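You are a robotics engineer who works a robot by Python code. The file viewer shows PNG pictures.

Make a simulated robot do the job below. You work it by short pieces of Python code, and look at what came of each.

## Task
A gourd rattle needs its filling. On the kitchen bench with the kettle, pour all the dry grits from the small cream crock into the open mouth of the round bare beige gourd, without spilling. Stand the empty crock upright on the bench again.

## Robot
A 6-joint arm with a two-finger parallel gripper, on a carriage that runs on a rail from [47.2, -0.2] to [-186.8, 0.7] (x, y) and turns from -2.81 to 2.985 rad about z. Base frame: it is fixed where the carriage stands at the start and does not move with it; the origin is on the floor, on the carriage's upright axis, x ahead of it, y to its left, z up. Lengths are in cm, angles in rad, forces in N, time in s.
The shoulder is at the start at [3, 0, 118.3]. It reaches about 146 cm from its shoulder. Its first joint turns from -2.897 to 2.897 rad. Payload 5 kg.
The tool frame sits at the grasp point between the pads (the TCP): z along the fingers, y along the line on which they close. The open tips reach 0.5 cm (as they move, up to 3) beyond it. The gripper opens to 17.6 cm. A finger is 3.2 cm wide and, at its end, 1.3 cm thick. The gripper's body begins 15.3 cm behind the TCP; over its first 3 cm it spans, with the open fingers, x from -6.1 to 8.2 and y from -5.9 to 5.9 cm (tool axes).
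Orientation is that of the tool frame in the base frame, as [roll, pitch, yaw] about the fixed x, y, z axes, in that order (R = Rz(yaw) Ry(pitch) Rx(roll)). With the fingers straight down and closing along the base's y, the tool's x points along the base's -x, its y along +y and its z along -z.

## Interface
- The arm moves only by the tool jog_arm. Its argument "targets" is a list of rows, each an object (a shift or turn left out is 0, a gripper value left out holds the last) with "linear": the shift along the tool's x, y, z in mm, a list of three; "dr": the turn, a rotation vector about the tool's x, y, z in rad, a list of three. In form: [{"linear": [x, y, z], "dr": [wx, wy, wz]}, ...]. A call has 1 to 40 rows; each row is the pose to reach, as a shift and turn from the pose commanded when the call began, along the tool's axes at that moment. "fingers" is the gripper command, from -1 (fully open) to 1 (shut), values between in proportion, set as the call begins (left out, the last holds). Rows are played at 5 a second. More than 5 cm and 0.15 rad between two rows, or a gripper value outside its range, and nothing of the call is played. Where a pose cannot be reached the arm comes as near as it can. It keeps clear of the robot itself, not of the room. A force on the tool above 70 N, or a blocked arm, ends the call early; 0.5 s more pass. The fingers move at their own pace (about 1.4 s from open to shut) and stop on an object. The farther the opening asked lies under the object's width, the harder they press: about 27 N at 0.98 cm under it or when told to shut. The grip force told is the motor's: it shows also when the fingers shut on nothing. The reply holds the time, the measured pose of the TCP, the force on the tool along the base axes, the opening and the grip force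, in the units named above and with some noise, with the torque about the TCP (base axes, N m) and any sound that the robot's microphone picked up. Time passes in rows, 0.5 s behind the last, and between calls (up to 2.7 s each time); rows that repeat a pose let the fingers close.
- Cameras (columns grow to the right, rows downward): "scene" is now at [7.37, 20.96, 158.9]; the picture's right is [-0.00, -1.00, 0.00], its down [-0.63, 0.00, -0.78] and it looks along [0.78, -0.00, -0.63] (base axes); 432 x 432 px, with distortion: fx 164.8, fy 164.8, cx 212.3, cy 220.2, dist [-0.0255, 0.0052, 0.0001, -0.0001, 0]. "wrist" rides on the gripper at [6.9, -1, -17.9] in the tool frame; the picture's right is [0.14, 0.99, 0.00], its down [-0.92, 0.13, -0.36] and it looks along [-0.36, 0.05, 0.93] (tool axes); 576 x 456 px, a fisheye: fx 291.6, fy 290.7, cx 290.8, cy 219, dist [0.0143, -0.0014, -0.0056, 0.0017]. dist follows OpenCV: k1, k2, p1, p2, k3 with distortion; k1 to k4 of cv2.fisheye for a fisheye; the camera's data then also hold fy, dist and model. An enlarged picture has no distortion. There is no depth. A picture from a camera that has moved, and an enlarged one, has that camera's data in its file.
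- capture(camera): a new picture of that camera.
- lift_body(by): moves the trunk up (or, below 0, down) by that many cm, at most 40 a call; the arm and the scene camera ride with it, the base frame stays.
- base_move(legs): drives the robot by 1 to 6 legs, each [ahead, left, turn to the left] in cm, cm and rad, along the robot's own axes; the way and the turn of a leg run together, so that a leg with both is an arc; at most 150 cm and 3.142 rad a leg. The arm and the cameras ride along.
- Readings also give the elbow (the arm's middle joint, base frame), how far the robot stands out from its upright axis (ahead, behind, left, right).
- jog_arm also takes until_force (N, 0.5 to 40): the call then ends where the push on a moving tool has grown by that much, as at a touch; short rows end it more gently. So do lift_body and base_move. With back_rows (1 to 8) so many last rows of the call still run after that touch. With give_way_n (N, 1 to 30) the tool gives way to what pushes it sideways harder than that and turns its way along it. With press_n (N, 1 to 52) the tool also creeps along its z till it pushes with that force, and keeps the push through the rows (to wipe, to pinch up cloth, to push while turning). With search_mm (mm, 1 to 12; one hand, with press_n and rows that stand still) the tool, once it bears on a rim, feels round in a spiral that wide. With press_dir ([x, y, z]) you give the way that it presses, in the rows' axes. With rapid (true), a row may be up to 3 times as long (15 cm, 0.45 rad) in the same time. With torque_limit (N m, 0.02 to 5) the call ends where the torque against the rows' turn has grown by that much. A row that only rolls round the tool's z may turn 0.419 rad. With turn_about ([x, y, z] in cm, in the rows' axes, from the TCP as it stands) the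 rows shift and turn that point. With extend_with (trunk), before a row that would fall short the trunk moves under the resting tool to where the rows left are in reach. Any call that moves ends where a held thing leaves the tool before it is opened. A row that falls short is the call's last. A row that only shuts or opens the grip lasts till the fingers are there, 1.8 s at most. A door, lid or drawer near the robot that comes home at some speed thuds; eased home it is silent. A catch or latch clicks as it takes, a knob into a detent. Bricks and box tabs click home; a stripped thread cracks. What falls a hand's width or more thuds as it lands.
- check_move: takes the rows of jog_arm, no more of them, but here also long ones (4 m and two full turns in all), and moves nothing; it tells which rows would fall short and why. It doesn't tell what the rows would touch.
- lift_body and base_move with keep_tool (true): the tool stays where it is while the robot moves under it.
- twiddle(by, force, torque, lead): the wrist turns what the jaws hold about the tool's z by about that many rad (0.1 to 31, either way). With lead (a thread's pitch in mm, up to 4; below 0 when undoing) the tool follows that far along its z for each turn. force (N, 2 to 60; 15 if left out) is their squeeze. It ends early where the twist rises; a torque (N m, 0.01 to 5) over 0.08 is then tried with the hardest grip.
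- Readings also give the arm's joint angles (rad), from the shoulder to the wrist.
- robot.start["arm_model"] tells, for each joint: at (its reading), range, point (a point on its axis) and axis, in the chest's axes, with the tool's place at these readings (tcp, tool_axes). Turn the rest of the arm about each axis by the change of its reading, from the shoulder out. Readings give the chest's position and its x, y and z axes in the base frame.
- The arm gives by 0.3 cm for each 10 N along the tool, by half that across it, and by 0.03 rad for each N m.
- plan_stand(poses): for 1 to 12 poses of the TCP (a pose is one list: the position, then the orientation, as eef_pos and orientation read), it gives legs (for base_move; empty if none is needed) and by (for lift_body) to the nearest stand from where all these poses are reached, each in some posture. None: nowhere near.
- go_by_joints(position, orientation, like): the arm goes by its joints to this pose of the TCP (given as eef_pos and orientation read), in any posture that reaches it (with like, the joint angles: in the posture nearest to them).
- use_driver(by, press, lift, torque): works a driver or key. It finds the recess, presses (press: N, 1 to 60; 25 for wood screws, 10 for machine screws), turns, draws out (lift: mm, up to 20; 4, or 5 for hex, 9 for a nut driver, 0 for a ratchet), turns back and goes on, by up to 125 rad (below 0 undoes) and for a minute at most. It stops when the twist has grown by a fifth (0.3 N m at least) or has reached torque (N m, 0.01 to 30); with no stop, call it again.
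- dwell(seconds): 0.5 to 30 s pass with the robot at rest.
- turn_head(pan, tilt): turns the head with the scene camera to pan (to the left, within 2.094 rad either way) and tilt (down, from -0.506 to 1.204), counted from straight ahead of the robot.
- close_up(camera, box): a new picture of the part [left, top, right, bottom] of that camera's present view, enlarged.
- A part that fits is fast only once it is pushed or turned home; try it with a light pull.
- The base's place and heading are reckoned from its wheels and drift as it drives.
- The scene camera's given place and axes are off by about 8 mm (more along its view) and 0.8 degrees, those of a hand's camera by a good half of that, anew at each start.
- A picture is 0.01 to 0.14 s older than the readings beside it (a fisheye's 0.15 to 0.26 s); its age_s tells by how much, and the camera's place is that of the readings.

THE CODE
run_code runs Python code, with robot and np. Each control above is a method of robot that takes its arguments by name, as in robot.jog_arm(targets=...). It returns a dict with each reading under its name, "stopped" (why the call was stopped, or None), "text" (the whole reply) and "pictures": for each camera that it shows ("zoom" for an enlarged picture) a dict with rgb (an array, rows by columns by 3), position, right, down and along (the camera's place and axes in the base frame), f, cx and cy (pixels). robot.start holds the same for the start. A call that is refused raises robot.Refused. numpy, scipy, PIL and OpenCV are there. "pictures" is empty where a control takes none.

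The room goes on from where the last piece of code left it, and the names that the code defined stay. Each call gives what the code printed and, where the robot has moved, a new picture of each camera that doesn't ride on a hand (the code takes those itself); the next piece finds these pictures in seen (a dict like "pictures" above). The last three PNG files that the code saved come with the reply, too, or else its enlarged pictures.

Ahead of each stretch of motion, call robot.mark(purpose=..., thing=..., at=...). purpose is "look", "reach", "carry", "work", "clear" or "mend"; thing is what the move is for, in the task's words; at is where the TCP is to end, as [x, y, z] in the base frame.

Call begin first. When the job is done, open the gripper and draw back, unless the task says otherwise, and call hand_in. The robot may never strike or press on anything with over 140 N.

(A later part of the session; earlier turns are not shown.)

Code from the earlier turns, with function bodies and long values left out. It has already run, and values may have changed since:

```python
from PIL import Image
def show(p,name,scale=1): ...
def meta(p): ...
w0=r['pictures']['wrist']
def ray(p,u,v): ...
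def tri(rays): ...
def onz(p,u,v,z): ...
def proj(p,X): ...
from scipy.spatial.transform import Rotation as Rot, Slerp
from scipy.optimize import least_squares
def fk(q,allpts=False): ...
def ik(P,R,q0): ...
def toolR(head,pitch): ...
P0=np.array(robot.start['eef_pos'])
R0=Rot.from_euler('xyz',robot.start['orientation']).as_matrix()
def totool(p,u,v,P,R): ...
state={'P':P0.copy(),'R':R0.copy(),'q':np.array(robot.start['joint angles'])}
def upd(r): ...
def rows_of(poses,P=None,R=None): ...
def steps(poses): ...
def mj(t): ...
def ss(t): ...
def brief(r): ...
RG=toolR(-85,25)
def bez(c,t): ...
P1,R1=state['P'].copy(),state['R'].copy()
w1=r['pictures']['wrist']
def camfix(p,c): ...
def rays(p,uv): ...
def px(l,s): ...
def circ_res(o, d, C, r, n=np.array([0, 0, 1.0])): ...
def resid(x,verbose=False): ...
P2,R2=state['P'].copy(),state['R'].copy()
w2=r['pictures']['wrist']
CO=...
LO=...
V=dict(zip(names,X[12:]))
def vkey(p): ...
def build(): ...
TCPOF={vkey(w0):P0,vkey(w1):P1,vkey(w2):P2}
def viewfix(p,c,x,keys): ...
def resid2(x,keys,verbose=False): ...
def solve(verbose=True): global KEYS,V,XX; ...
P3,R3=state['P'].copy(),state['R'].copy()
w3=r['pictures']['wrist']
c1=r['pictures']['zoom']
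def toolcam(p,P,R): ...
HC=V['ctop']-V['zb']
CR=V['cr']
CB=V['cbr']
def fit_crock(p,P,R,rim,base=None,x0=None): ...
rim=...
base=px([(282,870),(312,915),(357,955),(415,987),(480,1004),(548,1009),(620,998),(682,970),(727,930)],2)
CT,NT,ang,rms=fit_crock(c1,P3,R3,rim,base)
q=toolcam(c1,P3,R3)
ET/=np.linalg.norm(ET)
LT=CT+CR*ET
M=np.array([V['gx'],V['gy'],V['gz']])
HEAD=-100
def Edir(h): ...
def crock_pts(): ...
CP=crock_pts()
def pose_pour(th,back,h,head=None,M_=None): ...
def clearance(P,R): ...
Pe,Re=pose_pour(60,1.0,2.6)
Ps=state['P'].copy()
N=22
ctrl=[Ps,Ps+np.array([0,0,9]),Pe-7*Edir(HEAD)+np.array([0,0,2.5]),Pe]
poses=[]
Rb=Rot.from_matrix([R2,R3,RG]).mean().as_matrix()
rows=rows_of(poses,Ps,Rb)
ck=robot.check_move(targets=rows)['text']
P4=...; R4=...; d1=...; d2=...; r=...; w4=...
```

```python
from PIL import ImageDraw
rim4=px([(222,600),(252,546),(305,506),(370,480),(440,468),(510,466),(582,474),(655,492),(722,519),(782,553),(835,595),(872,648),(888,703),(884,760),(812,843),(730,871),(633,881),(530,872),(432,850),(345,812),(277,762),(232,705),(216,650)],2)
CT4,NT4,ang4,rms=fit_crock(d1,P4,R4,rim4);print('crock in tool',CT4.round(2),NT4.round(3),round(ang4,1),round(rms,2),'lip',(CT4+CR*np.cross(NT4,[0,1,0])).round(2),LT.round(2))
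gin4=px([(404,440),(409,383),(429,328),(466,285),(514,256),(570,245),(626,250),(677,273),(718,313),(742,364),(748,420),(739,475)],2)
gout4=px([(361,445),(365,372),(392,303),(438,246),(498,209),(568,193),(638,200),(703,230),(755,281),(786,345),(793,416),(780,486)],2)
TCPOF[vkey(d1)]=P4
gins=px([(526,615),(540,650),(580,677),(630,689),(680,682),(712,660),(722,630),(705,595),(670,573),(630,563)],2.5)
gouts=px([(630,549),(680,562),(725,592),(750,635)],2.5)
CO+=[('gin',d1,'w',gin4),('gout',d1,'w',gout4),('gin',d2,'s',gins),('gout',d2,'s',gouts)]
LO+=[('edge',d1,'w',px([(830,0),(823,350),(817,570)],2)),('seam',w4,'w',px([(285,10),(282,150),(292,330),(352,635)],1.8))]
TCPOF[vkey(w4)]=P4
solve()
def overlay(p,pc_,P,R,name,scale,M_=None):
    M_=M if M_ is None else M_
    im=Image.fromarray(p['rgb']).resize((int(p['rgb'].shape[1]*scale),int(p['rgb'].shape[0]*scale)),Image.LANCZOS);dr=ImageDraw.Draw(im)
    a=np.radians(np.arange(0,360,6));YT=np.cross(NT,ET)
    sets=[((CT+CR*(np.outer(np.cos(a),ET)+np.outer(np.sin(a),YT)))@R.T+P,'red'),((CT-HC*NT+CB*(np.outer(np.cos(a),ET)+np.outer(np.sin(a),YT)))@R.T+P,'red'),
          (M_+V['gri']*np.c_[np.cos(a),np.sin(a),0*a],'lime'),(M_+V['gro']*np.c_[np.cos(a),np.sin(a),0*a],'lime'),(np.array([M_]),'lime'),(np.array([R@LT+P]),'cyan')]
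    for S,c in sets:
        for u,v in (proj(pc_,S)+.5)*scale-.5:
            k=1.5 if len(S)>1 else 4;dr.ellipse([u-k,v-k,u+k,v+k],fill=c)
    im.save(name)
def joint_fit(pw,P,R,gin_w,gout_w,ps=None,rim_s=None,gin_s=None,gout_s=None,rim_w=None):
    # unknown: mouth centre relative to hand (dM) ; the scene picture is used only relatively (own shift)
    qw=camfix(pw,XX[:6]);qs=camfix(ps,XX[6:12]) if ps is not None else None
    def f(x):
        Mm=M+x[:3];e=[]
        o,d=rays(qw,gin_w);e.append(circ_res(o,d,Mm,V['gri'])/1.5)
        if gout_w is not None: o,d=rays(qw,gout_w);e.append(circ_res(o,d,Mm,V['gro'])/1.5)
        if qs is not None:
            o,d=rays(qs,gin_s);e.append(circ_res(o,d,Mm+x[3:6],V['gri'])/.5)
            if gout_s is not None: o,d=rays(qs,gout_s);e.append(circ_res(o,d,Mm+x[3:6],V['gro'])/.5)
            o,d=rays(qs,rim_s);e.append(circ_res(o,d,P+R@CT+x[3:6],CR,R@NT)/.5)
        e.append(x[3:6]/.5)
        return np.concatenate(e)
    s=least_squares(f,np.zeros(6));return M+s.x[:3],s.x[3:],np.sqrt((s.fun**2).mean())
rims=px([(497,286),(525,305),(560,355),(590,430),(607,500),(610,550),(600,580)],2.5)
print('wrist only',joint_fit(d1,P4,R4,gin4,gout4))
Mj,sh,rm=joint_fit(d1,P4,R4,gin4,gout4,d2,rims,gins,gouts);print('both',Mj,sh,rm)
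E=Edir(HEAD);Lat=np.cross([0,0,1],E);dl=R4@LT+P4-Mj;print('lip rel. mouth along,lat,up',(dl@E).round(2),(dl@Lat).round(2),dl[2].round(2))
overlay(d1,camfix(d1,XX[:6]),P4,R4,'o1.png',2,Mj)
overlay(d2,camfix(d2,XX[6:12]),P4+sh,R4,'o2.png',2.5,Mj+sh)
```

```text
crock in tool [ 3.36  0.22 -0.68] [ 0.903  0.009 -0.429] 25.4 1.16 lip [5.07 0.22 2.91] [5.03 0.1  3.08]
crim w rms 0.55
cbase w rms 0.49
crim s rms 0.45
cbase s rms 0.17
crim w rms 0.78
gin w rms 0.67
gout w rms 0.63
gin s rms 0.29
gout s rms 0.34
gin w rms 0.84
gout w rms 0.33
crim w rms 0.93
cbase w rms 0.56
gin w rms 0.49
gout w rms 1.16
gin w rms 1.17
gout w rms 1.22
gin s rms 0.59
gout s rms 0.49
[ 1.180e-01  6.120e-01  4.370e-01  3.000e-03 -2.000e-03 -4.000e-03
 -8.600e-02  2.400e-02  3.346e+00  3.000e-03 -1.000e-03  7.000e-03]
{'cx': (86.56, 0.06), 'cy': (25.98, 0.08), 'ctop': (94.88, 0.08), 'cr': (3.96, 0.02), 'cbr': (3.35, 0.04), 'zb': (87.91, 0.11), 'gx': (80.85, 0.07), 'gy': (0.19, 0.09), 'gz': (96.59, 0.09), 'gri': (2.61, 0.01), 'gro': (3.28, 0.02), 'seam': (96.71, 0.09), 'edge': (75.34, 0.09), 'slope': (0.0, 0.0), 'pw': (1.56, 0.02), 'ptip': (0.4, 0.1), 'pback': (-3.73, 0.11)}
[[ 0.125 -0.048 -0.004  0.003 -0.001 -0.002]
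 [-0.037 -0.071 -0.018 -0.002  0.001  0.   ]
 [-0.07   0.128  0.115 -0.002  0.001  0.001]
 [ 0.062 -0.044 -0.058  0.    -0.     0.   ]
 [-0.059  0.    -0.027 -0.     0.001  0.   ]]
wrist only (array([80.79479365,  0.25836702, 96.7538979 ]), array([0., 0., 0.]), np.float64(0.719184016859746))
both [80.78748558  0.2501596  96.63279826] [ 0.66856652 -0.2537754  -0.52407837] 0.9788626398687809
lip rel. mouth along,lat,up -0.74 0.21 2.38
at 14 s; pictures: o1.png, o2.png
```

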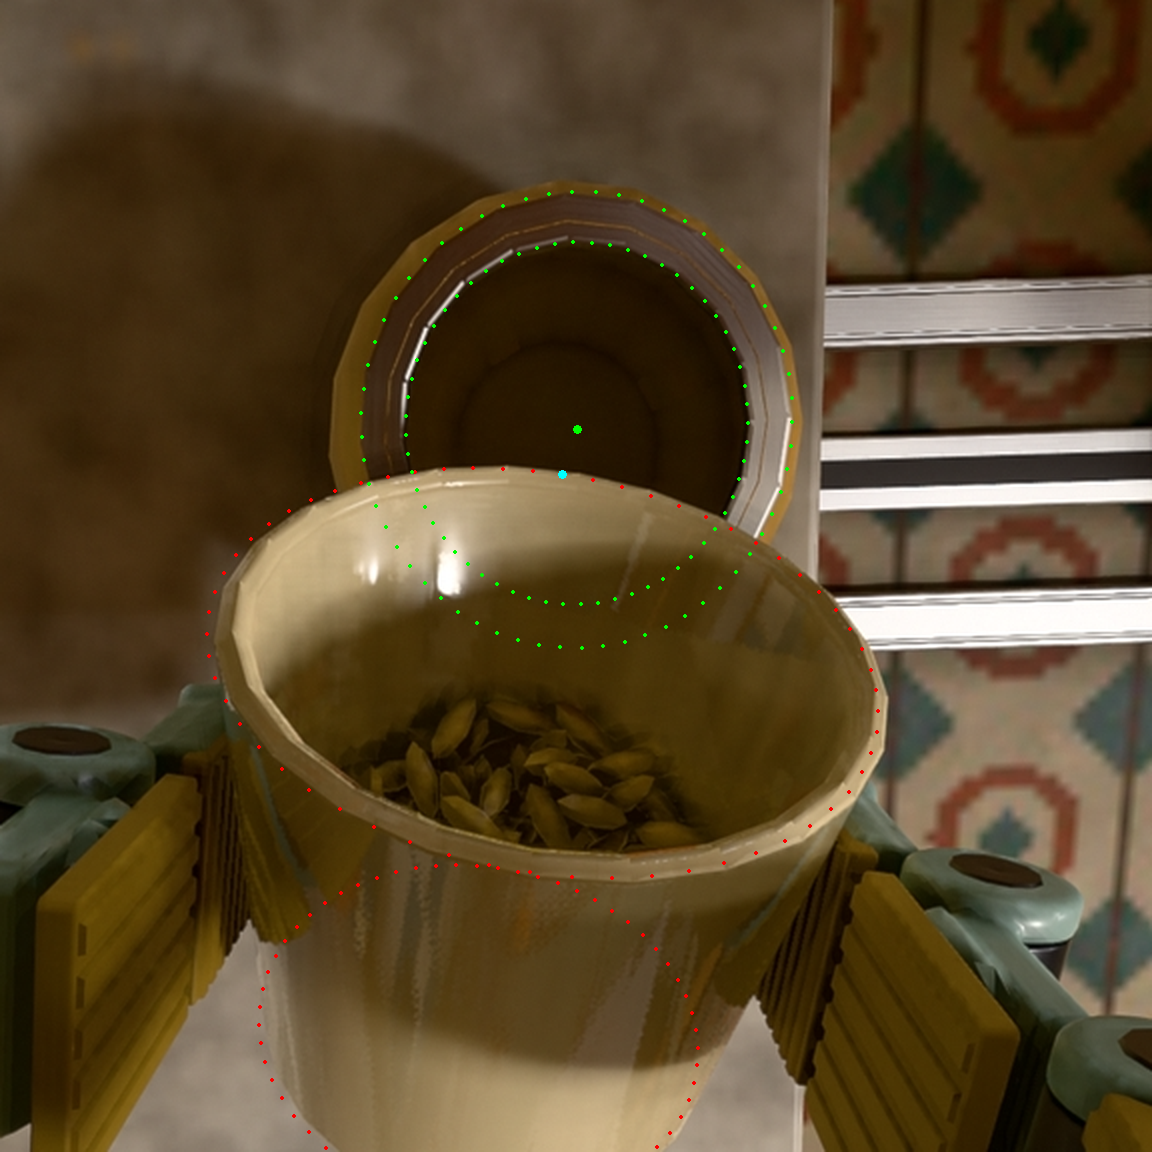

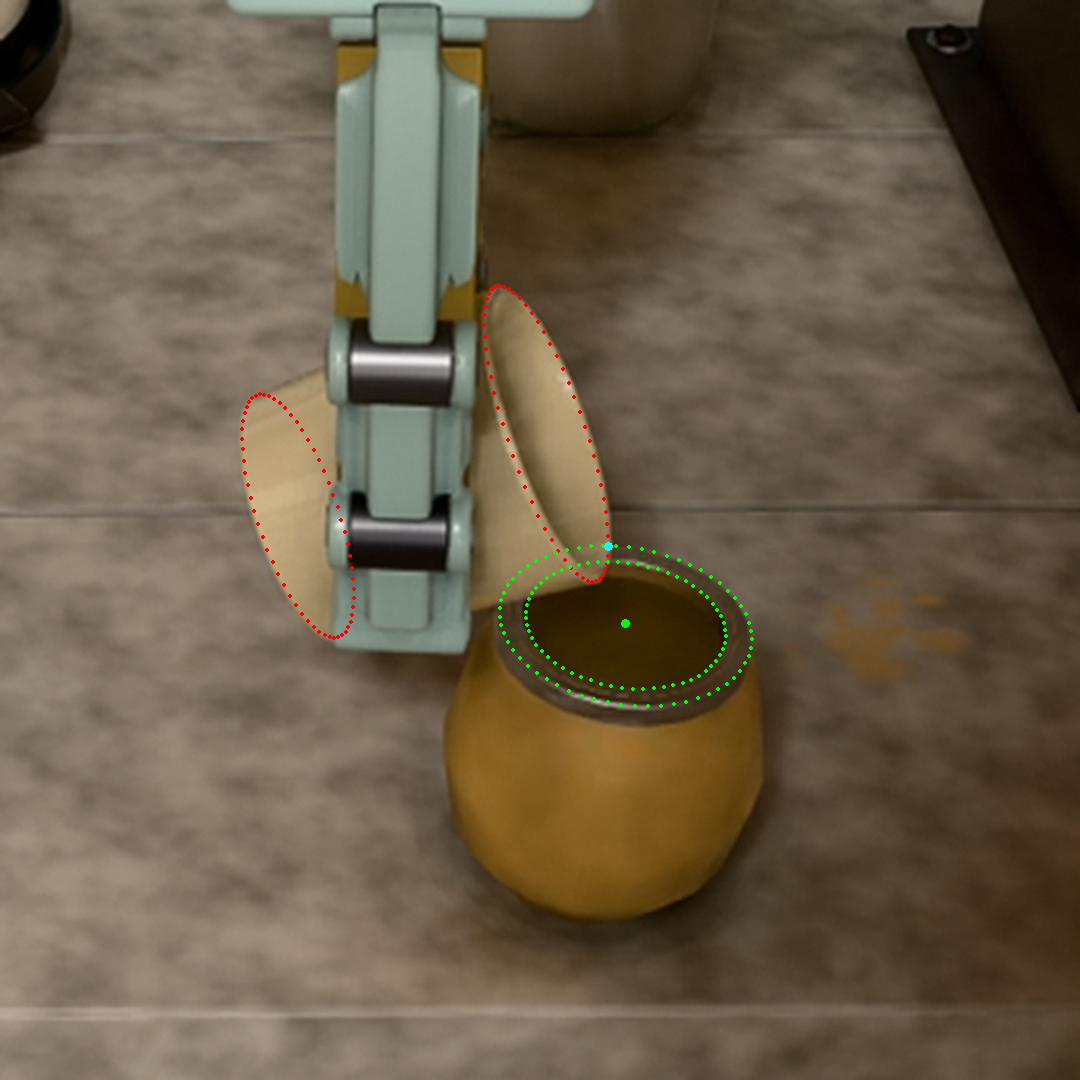

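```python
HC=V['ctop']-V['zb'];CR=V['cr'];CB=V['cbr']
def set_crock(p,P,R,rim):
    global CT,NT,ET,LT,CP,ang
    q=toolcam(p,P,R);o,d=rays(q,rim)
    def nn(x): n=np.array([np.cos(x[3]),x[4],-np.sin(x[3])]);return n/np.linalg.norm(n)
    s=least_squares(lambda x:np.r_[circ_res(o,d,x[:3],CR,nn(x)),(x[3]-np.radians(25.2))/.01,x[4]/.01],[3.3,0,-.5,.44,0])
    CT=s.x[:3];NT=nn(s.x);ang=np.degrees(s.x[3]);ET=np.cross(NT,[0,1,0]);ET/=np.linalg.norm(ET);LT=CT+CR*ET;CP=crock_pts();print('crock',CT.round(2),round(ang,1),'lip',LT.round(2),np.sqrt((s.fun**2).mean()).round(2))
set_crock(d1,P4,R4,rim4)
M,sh,rm=joint_fit(d1,P4,R4,gin4,gout4,d2,rims,gins,gouts);print(M,sh,rm)
def liprel(P,R):
    dl=R@LT+P-M;return np.array([dl@E,dl@Lat,dl[2]])
def tilt(R): n=R@NT;return np.degrees(np.arctan2(n@E,n[2]))
print(liprel(P4,R4),tilt(R4))
def hmin(th,back,c=0.4):
    last=None
    for h in np.arange(3.5,-1.2,-.05):
        if clearance(*pose_pour(th,back,h))<c: break
        last=h
    return last
def pour_path(th1,back1,h1,N,ease=ss,fast=1.0):
    l0=liprel(state['P'],state['R']);th0=tilt(state['R']);out=[]
    for i in range(1,N+1):
        t=ease(i/N);u=ss(min(1,fast*i/N));th=th0+(th1-th0)*t
        l=l0+(np.array([-back1,0,h1])-l0)*np.array([u,u,t])
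        P,R=pose_pour(th,-l[0],l[2]);out.append((P+l[1]*Lat,R))
    return out
h=hmin(88,1.0,0.55);print(h)
poses=pour_path(88,1.0,h,16,fast=1.6)
print(steps(poses),[float(round(clearance(*p),2)) for p in poses])
robot.mark(purpose='work',thing='grits from the crock into the gourd',at=[float(v) for v in poses[-1][0]])
r=robot.jog_arm(targets=rows_of(poses)); upd(r); brief(r)
def look(tag,wbox=[210,90,390,270],sbox=[225,205,265,245]):
    r=robot.capture(camera='wrist'); w=r['pictures']['wrist']; show(w,tag+'w.png',1.5)
    a=robot.close_up(camera='wrist',box=wbox)['pictures']['zoom']; show(a,tag+'a.png',2)
    b=robot.close_up(camera='scene',box=sbox)['pictures']['zoom']; show(b,tag+'b.png',2.5)
    print('lip rel',liprel(state['P'],state['R']).round(2),'tilt',round(tilt(state['R']),1))
    return w,a,b
P5,R5=state['P'].copy(),state['R'].copy()
w5,e1,e2=look('e')
```

```text
crock [ 3.38  0.21 -0.76] 25.5 lip [5.08 0.21 2.82] 1.12
[80.7967939   0.266879   96.76288156] [ 0.60798907 -0.22469214 -0.60900798] 0.8032945713654417
[-0.6915228   0.09361348  2.51556549] 59.95237029346547
0.5000000000000107
(np.float64(0.1691970347316304), 0.045653801650394205) [1.13, 1.14, 1.14, 1.14, 1.12, 1.1, 1.06, 1.0, 0.94, 0.86, 0.79, 0.73, 0.67, 0.61, 0.58, 0.56]
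{'time_s': 16.9, 'stopped': None, 'eef_pos': [81.79, 4.76, 101.75], 'orientation': [-3.136, 0.409, -1.743], 'ft_force': [0.0, 0.4, -1.2], 'moment': [0.0, 0.02, 0.0], 'width': 7.44, 'grasp_force': 27.1, 'joint angles': [0.108, 0.672, 0.0, 1.798, 0.628, 0.742, -1.99]}
["joints allow a turn about the tool's z of: [4.887, -1.047]"]
lip rel [-1.06  0.01  0.38] tilt 88.0
at 17 s; pictures: scene, ew.png, ea.png, eb.png
```

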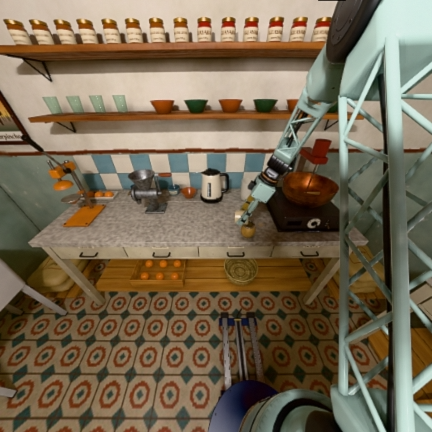

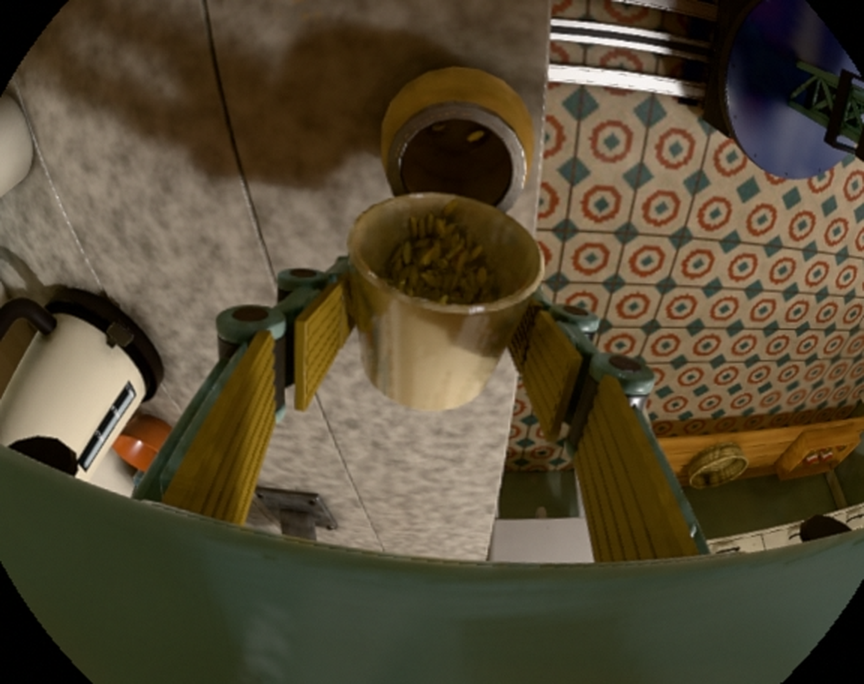

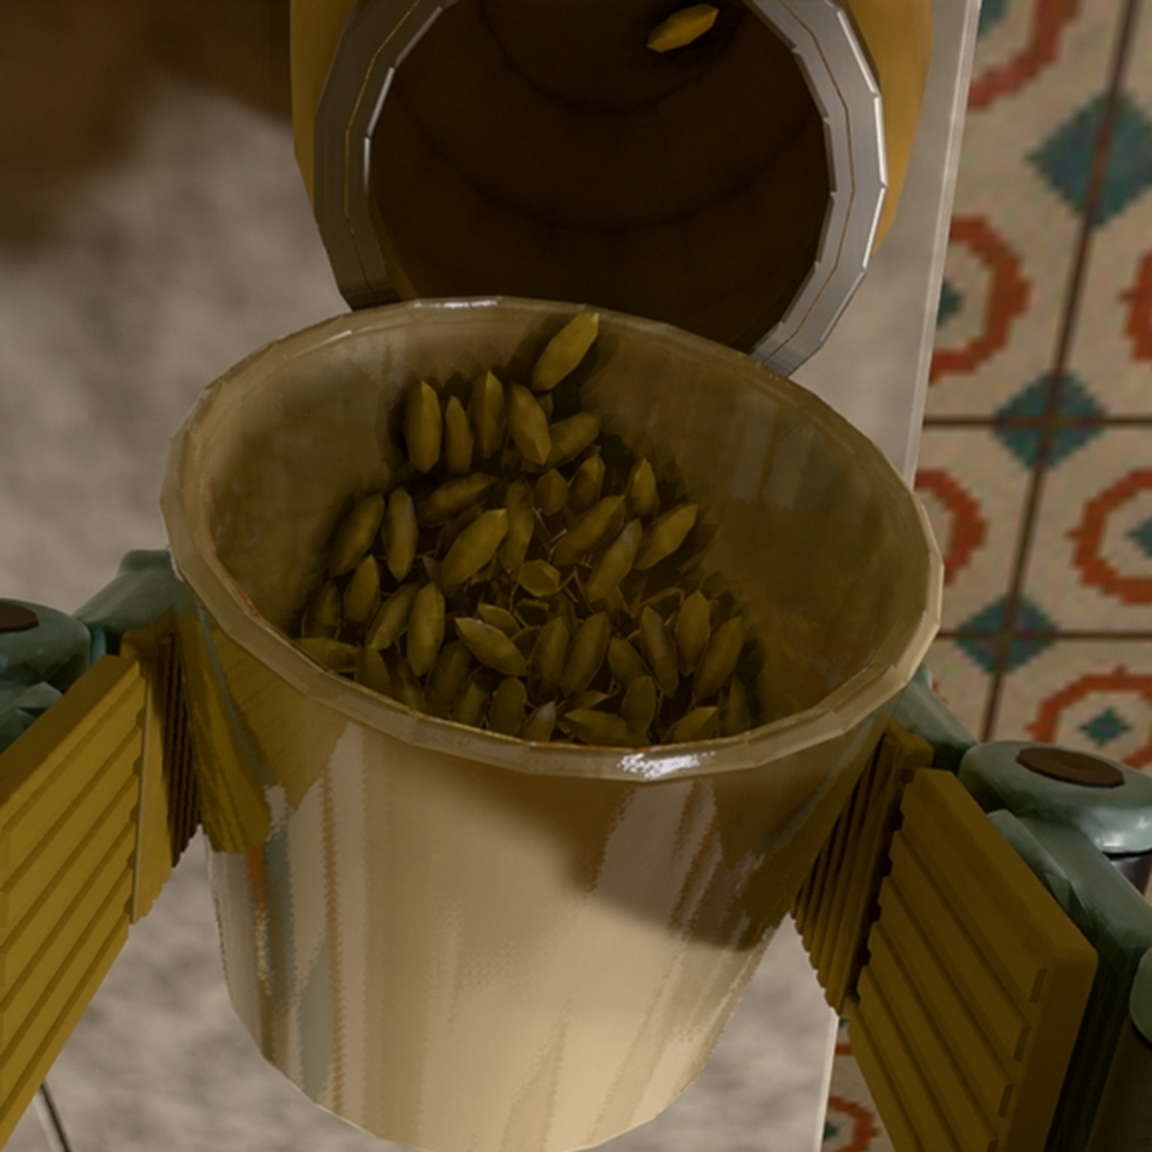

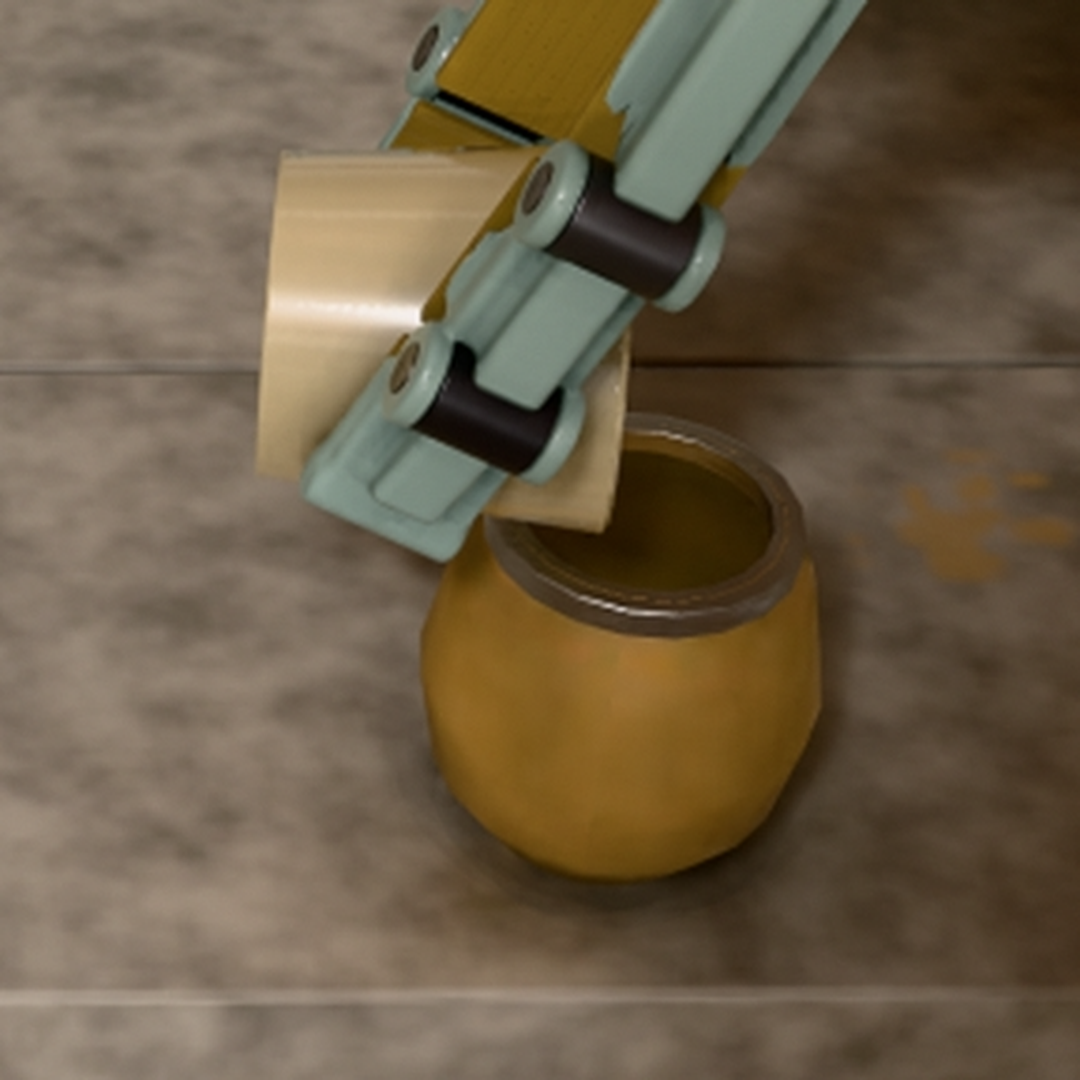

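```python
rim5=px([(170,440),(206,384),(265,341),(338,313),(418,298),(502,296),(587,305),(668,324),(745,355),(815,395),(873,443),(917,498),(943,563),(938,632),(855,725),(760,765),(648,780),(528,771),(412,745),(310,700),(232,640),(180,572),(161,503)],2)
set_crock(e1,P5,R5,rim5)
gin5=px([(385,257),(369,197),(373,133),(398,68),(443,12),(758,6),(797,56),(823,118),(834,188),(818,255),(785,317)],2)
gout5=px([(347,295),(320,220),(317,135),(332,60),(352,15),(850,22),(878,98),(888,185),(869,270),(826,340)],2)
Mw=joint_fit(e1,P5,R5,gin5,gout5);print(Mw)
gins5=px([(520,525),(550,560),(600,585),(660,593),(720,583),(757,555),(772,515),(755,475),(715,447),(660,433)],2.5)
gouts5=px([(640,413),(700,422),(760,455),(797,495),(808,535)],2.5)
rims5=px([(631,350),(628,410),(620,470),(612,515)],2.5)
Mb=joint_fit(e1,P5,R5,gin5,gout5,e2,rims5,gins5,gouts5);print(Mb)
M=Mb[0];print('lip rel',liprel(P5,R5).round(2),tilt(R5),'clear',clearance(P5,R5))
overlay(e1,camfix(e1,XX[:6]),P5,R5,'o1.png',2,M)
overlay(e2,camfix(e2,XX[6:12]),P5+Mb[1],R5,'o2.png',2.5,M+Mb[1])
```

```text
crock [ 3.48 -0.01 -0.59] 25.6 lip [ 5.2  -0.01  2.98] 0.65
(array([80.91860966,  0.12513828, 96.55791373]), array([0., 0., 0.]), np.float64(0.9786868205154298))
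(array([80.92614285,  0.2074141 , 96.41774226]), array([-0.13174289, -0.03578773,  0.20245984]), np.float64(1.5293553748487465))
lip rel [-1.05  0.09  0.53] 87.79396681552569 clear 0.5831708875884848
at 17 s; pictures: o1.png, o2.png
```

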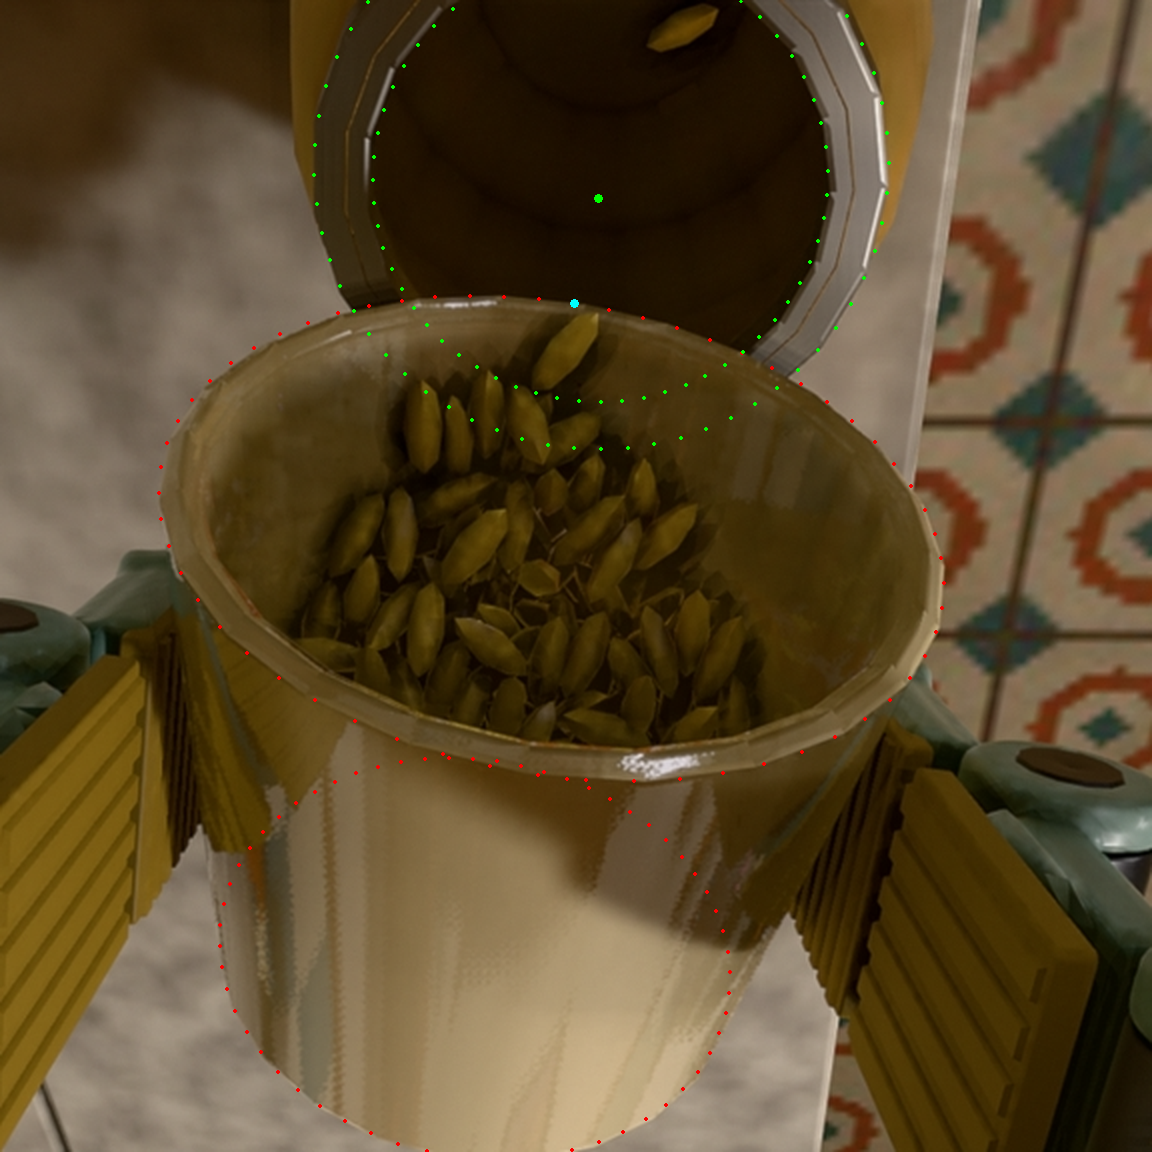

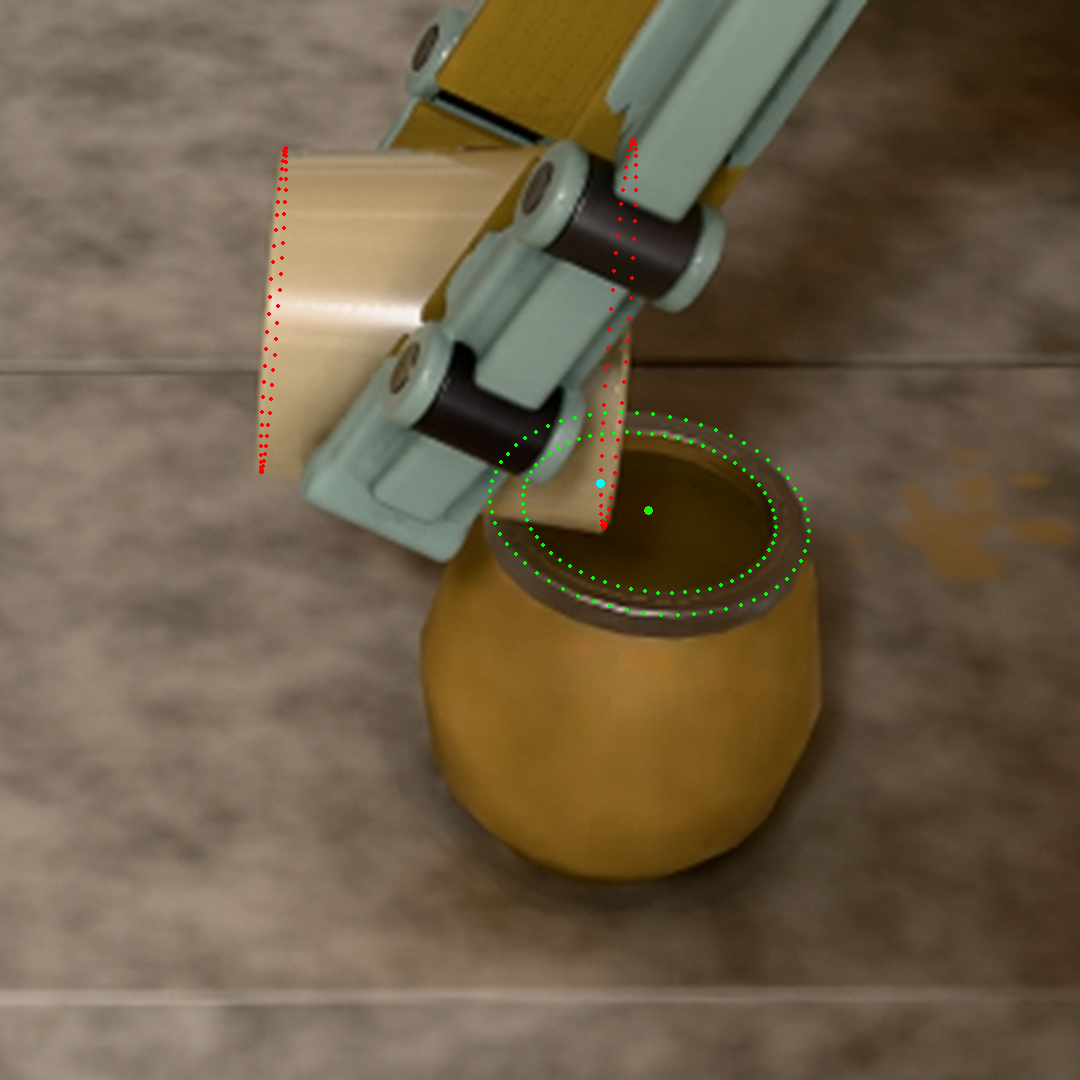

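```python
def camtool(p,P,R): return R.T@(np.array(p['position'])-P),R.T@np.stack([p['right'],p['down'],p['along']],1)
cts=[camtool(*a) for a in [(w0,P0,R0),(w1,P1,R1),(w2,P2,R2),(w3,P3,R3),(d1,P4,R4),(e1,P5,R5)]]
print([c[0].round(2).tolist() for c in cts])
CAMP=np.median([c[0] for c in cts],0);CAMR=Rot.from_matrix([c[1] for c in cts]).mean().as_matrix()
def rebase(p,P,R):
    q=dict(p);q['position']=P+R@CAMP;q['right'],q['down'],q['along']=(R@CAMR).T;return q
set_crock(rebase(d1,P4,R4),P4,R4,rim4)
e1r=rebase(e1,P5,R5);set_crock(e1r,P5,R5,rim5)
Mw=joint_fit(e1r,P5,R5,gin5,gout5)[0];Mb=joint_fit(e1r,P5,R5,gin5,gout5,e2,rims5,gins5,gouts5)[0];print(Mw,Mb)
M=(Mw+Mb)/2;print(liprel(P5,R5).round(2),clearance(P5,R5))
h=hmin(102,0.85,0.5);print(h)
def trap(t,a=0.15):
    v=1/(1-a)
    return v*t*t/(2*a) if t<a else (1-v*(1-t)**2/(2*a) if t>1-a else v*(t-a/2))
poses=pour_path(102,0.85,h,30,ease=trap,fast=2.5)
print(steps(poses),[float(round(clearance(*p),2)) for p in poses[::3]])
assert min(clearance(*p) for p in poses)>0.3
robot.mark(purpose='work',thing='grits from the crock into the gourd',at=[float(v) for v in poses[-1][0]])
r=robot.jog_arm(targets=rows_of(poses)); upd(r); brief(r)
P6,R6=state['P'].copy(),state['R'].copy()
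w6,f1,f2=look('f',wbox=[205,55,405,255])
```

```text
[[7.0, -1.05, -17.94], [6.91, -1.01, -17.93], [6.84, -0.98, -17.94], [6.97, -0.97, -17.88], [6.91, -0.86, -18.01], [7.05, -1.03, -17.91]]
crock [ 3.38  0.06 -0.69] 25.4 lip [5.07 0.06 2.89] 1.12
crock [ 3.36  0.04 -0.61] 25.6 lip [5.07 0.04 2.96] 0.65
[80.88912298  0.2393335  96.62750921] [80.89644592  0.31991572 96.49050768]
[-1.09  0.09  0.46] 0.5129981781626016
1.2434497875801753e-14
(np.float64(0.0793380871274956), 0.009681265315277911) [0.51, 0.51, 0.51, 0.52, 0.51, 0.51, 0.51, 0.51, 0.51, 0.5]
{'time_s': 23.4, 'stopped': None, 'eef_pos': [81.45, 3.26, 102.05], 'orientation': [3.136, 0.652, -1.749], 'ft_force': [0.0, 0.3, -1.4], 'moment': [-0.02, 0.01, -0.02], 'width': 7.44, 'grasp_force': 26.2, 'joint angles': [0.22, 0.716, 0.0, 1.81, 0.897, 0.888, -2.297]}
["joints allow a turn about the tool's z of: [5.236, -0.698]"]
lip rel [-0.8  -0.03  0.06] tilt 101.8
at 23 s; pictures: scene, fw.png, fa.png, fb.png
```

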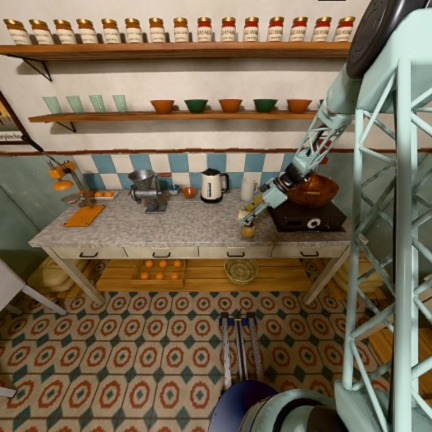

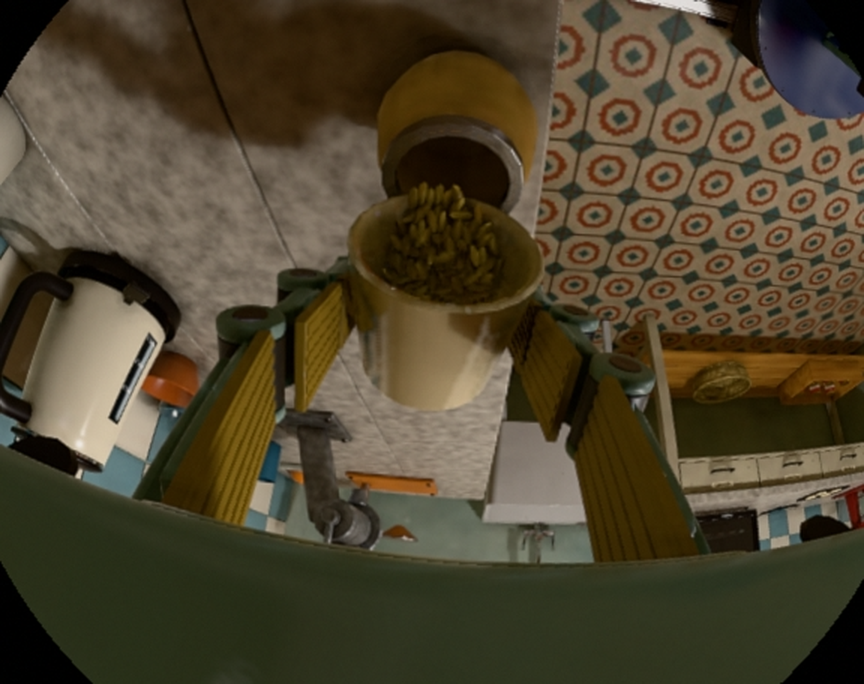

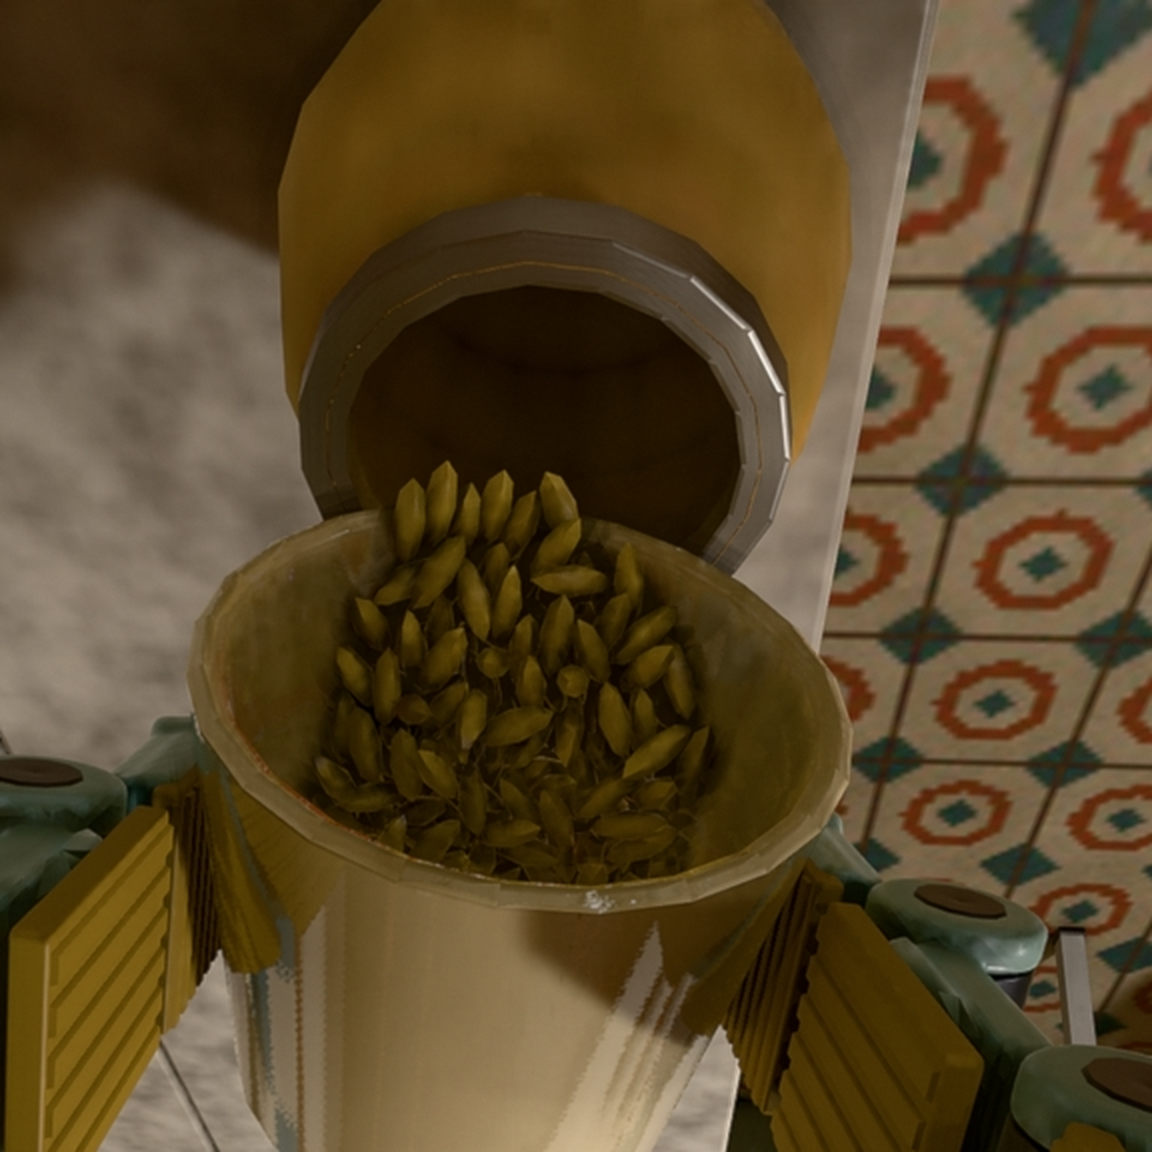

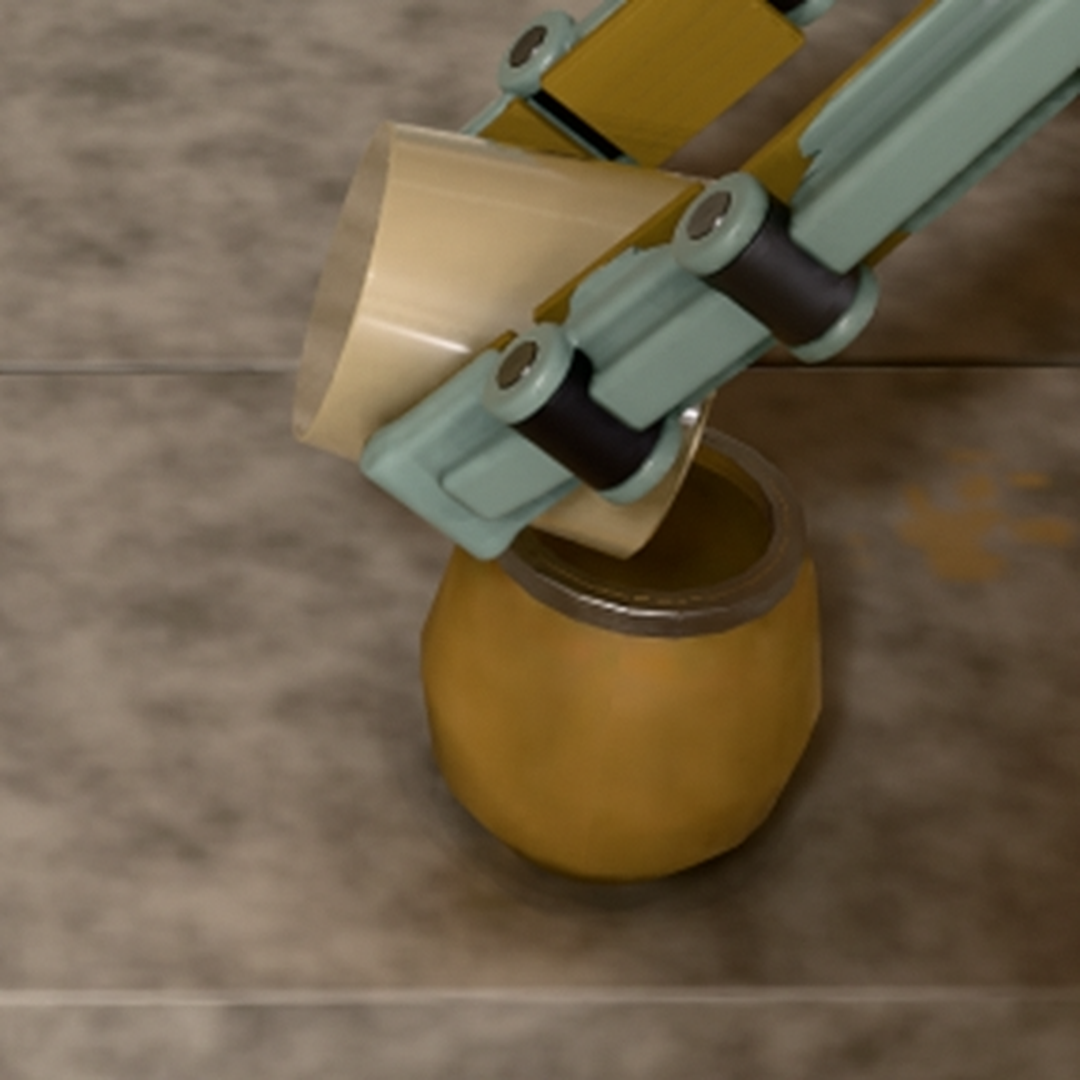

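```python
f1r=rebase(f1,P6,R6)
rim6=px([(196,622),(227,575),(277,540),(338,517),(620,526),(685,552),(745,586),(793,627),(830,673),(851,728),(848,786),(778,864),(698,898),(604,911),(502,905),(402,884),(315,845),(249,795),(205,737),(189,677)],2)
set_crock(f1r,P6,R6,rim6)
gin6=px([(349,470),(350,415),(368,367),(407,326),(463,298),(528,286),(597,293),(660,318),(708,360),(736,410),(741,465),(727,518)],2)
gout6=px([(302,470),(302,415),(527,231),(613,240),(692,277),(750,333),(783,395),(790,460),(772,522)],2)
Mw=joint_fit(f1r,P6,R6,gin6,gout6);print(Mw)
gins6=px([(550,560),(600,585),(660,593),(720,583),(757,555),(772,515),(755,475),(715,447)],2.5)
rims6=px([(713,400),(692,465),(665,520),(645,547),(628,558)],2.5)
Mb=joint_fit(f1r,P6,R6,gin6,gout6,f2,rims6,gins6,gouts5[2:]);print(Mb)
M=(Mw[0]+Mb[0])/2;print(liprel(P6,R6).round(2),clearance(P6,R6))
overlay(f1,camfix(f1r,XX[:6]),P6,R6,'o1.png',2,M)
overlay(f2,camfix(f2,XX[6:12]),P6+Mb[1],R6,'o2.png',2.5,M+Mb[1])
for th in(106,112,120,130):print(th,round(hmin(th,.6,.4),2))
```

```text
crock [ 3.35  0.04 -0.56] 25.5 lip [5.05 0.04 3.01] 0.79
(array([80.9312528 ,  0.39473997, 96.60435938]), array([0., 0., 0.]), np.float64(0.8100013713222921))
(array([80.93386428,  0.40036167, 96.60434667]), array([-0.36674222, -0.11182847,  0.20271575]), np.float64(1.0395806038508424))
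[-0.72 -0.05 -0.02] 0.5096346190375107
106 -0.3
112 -0.4
120 -0.35
130 -0.25
at 23 s; pictures: o1.png, o2.png
```

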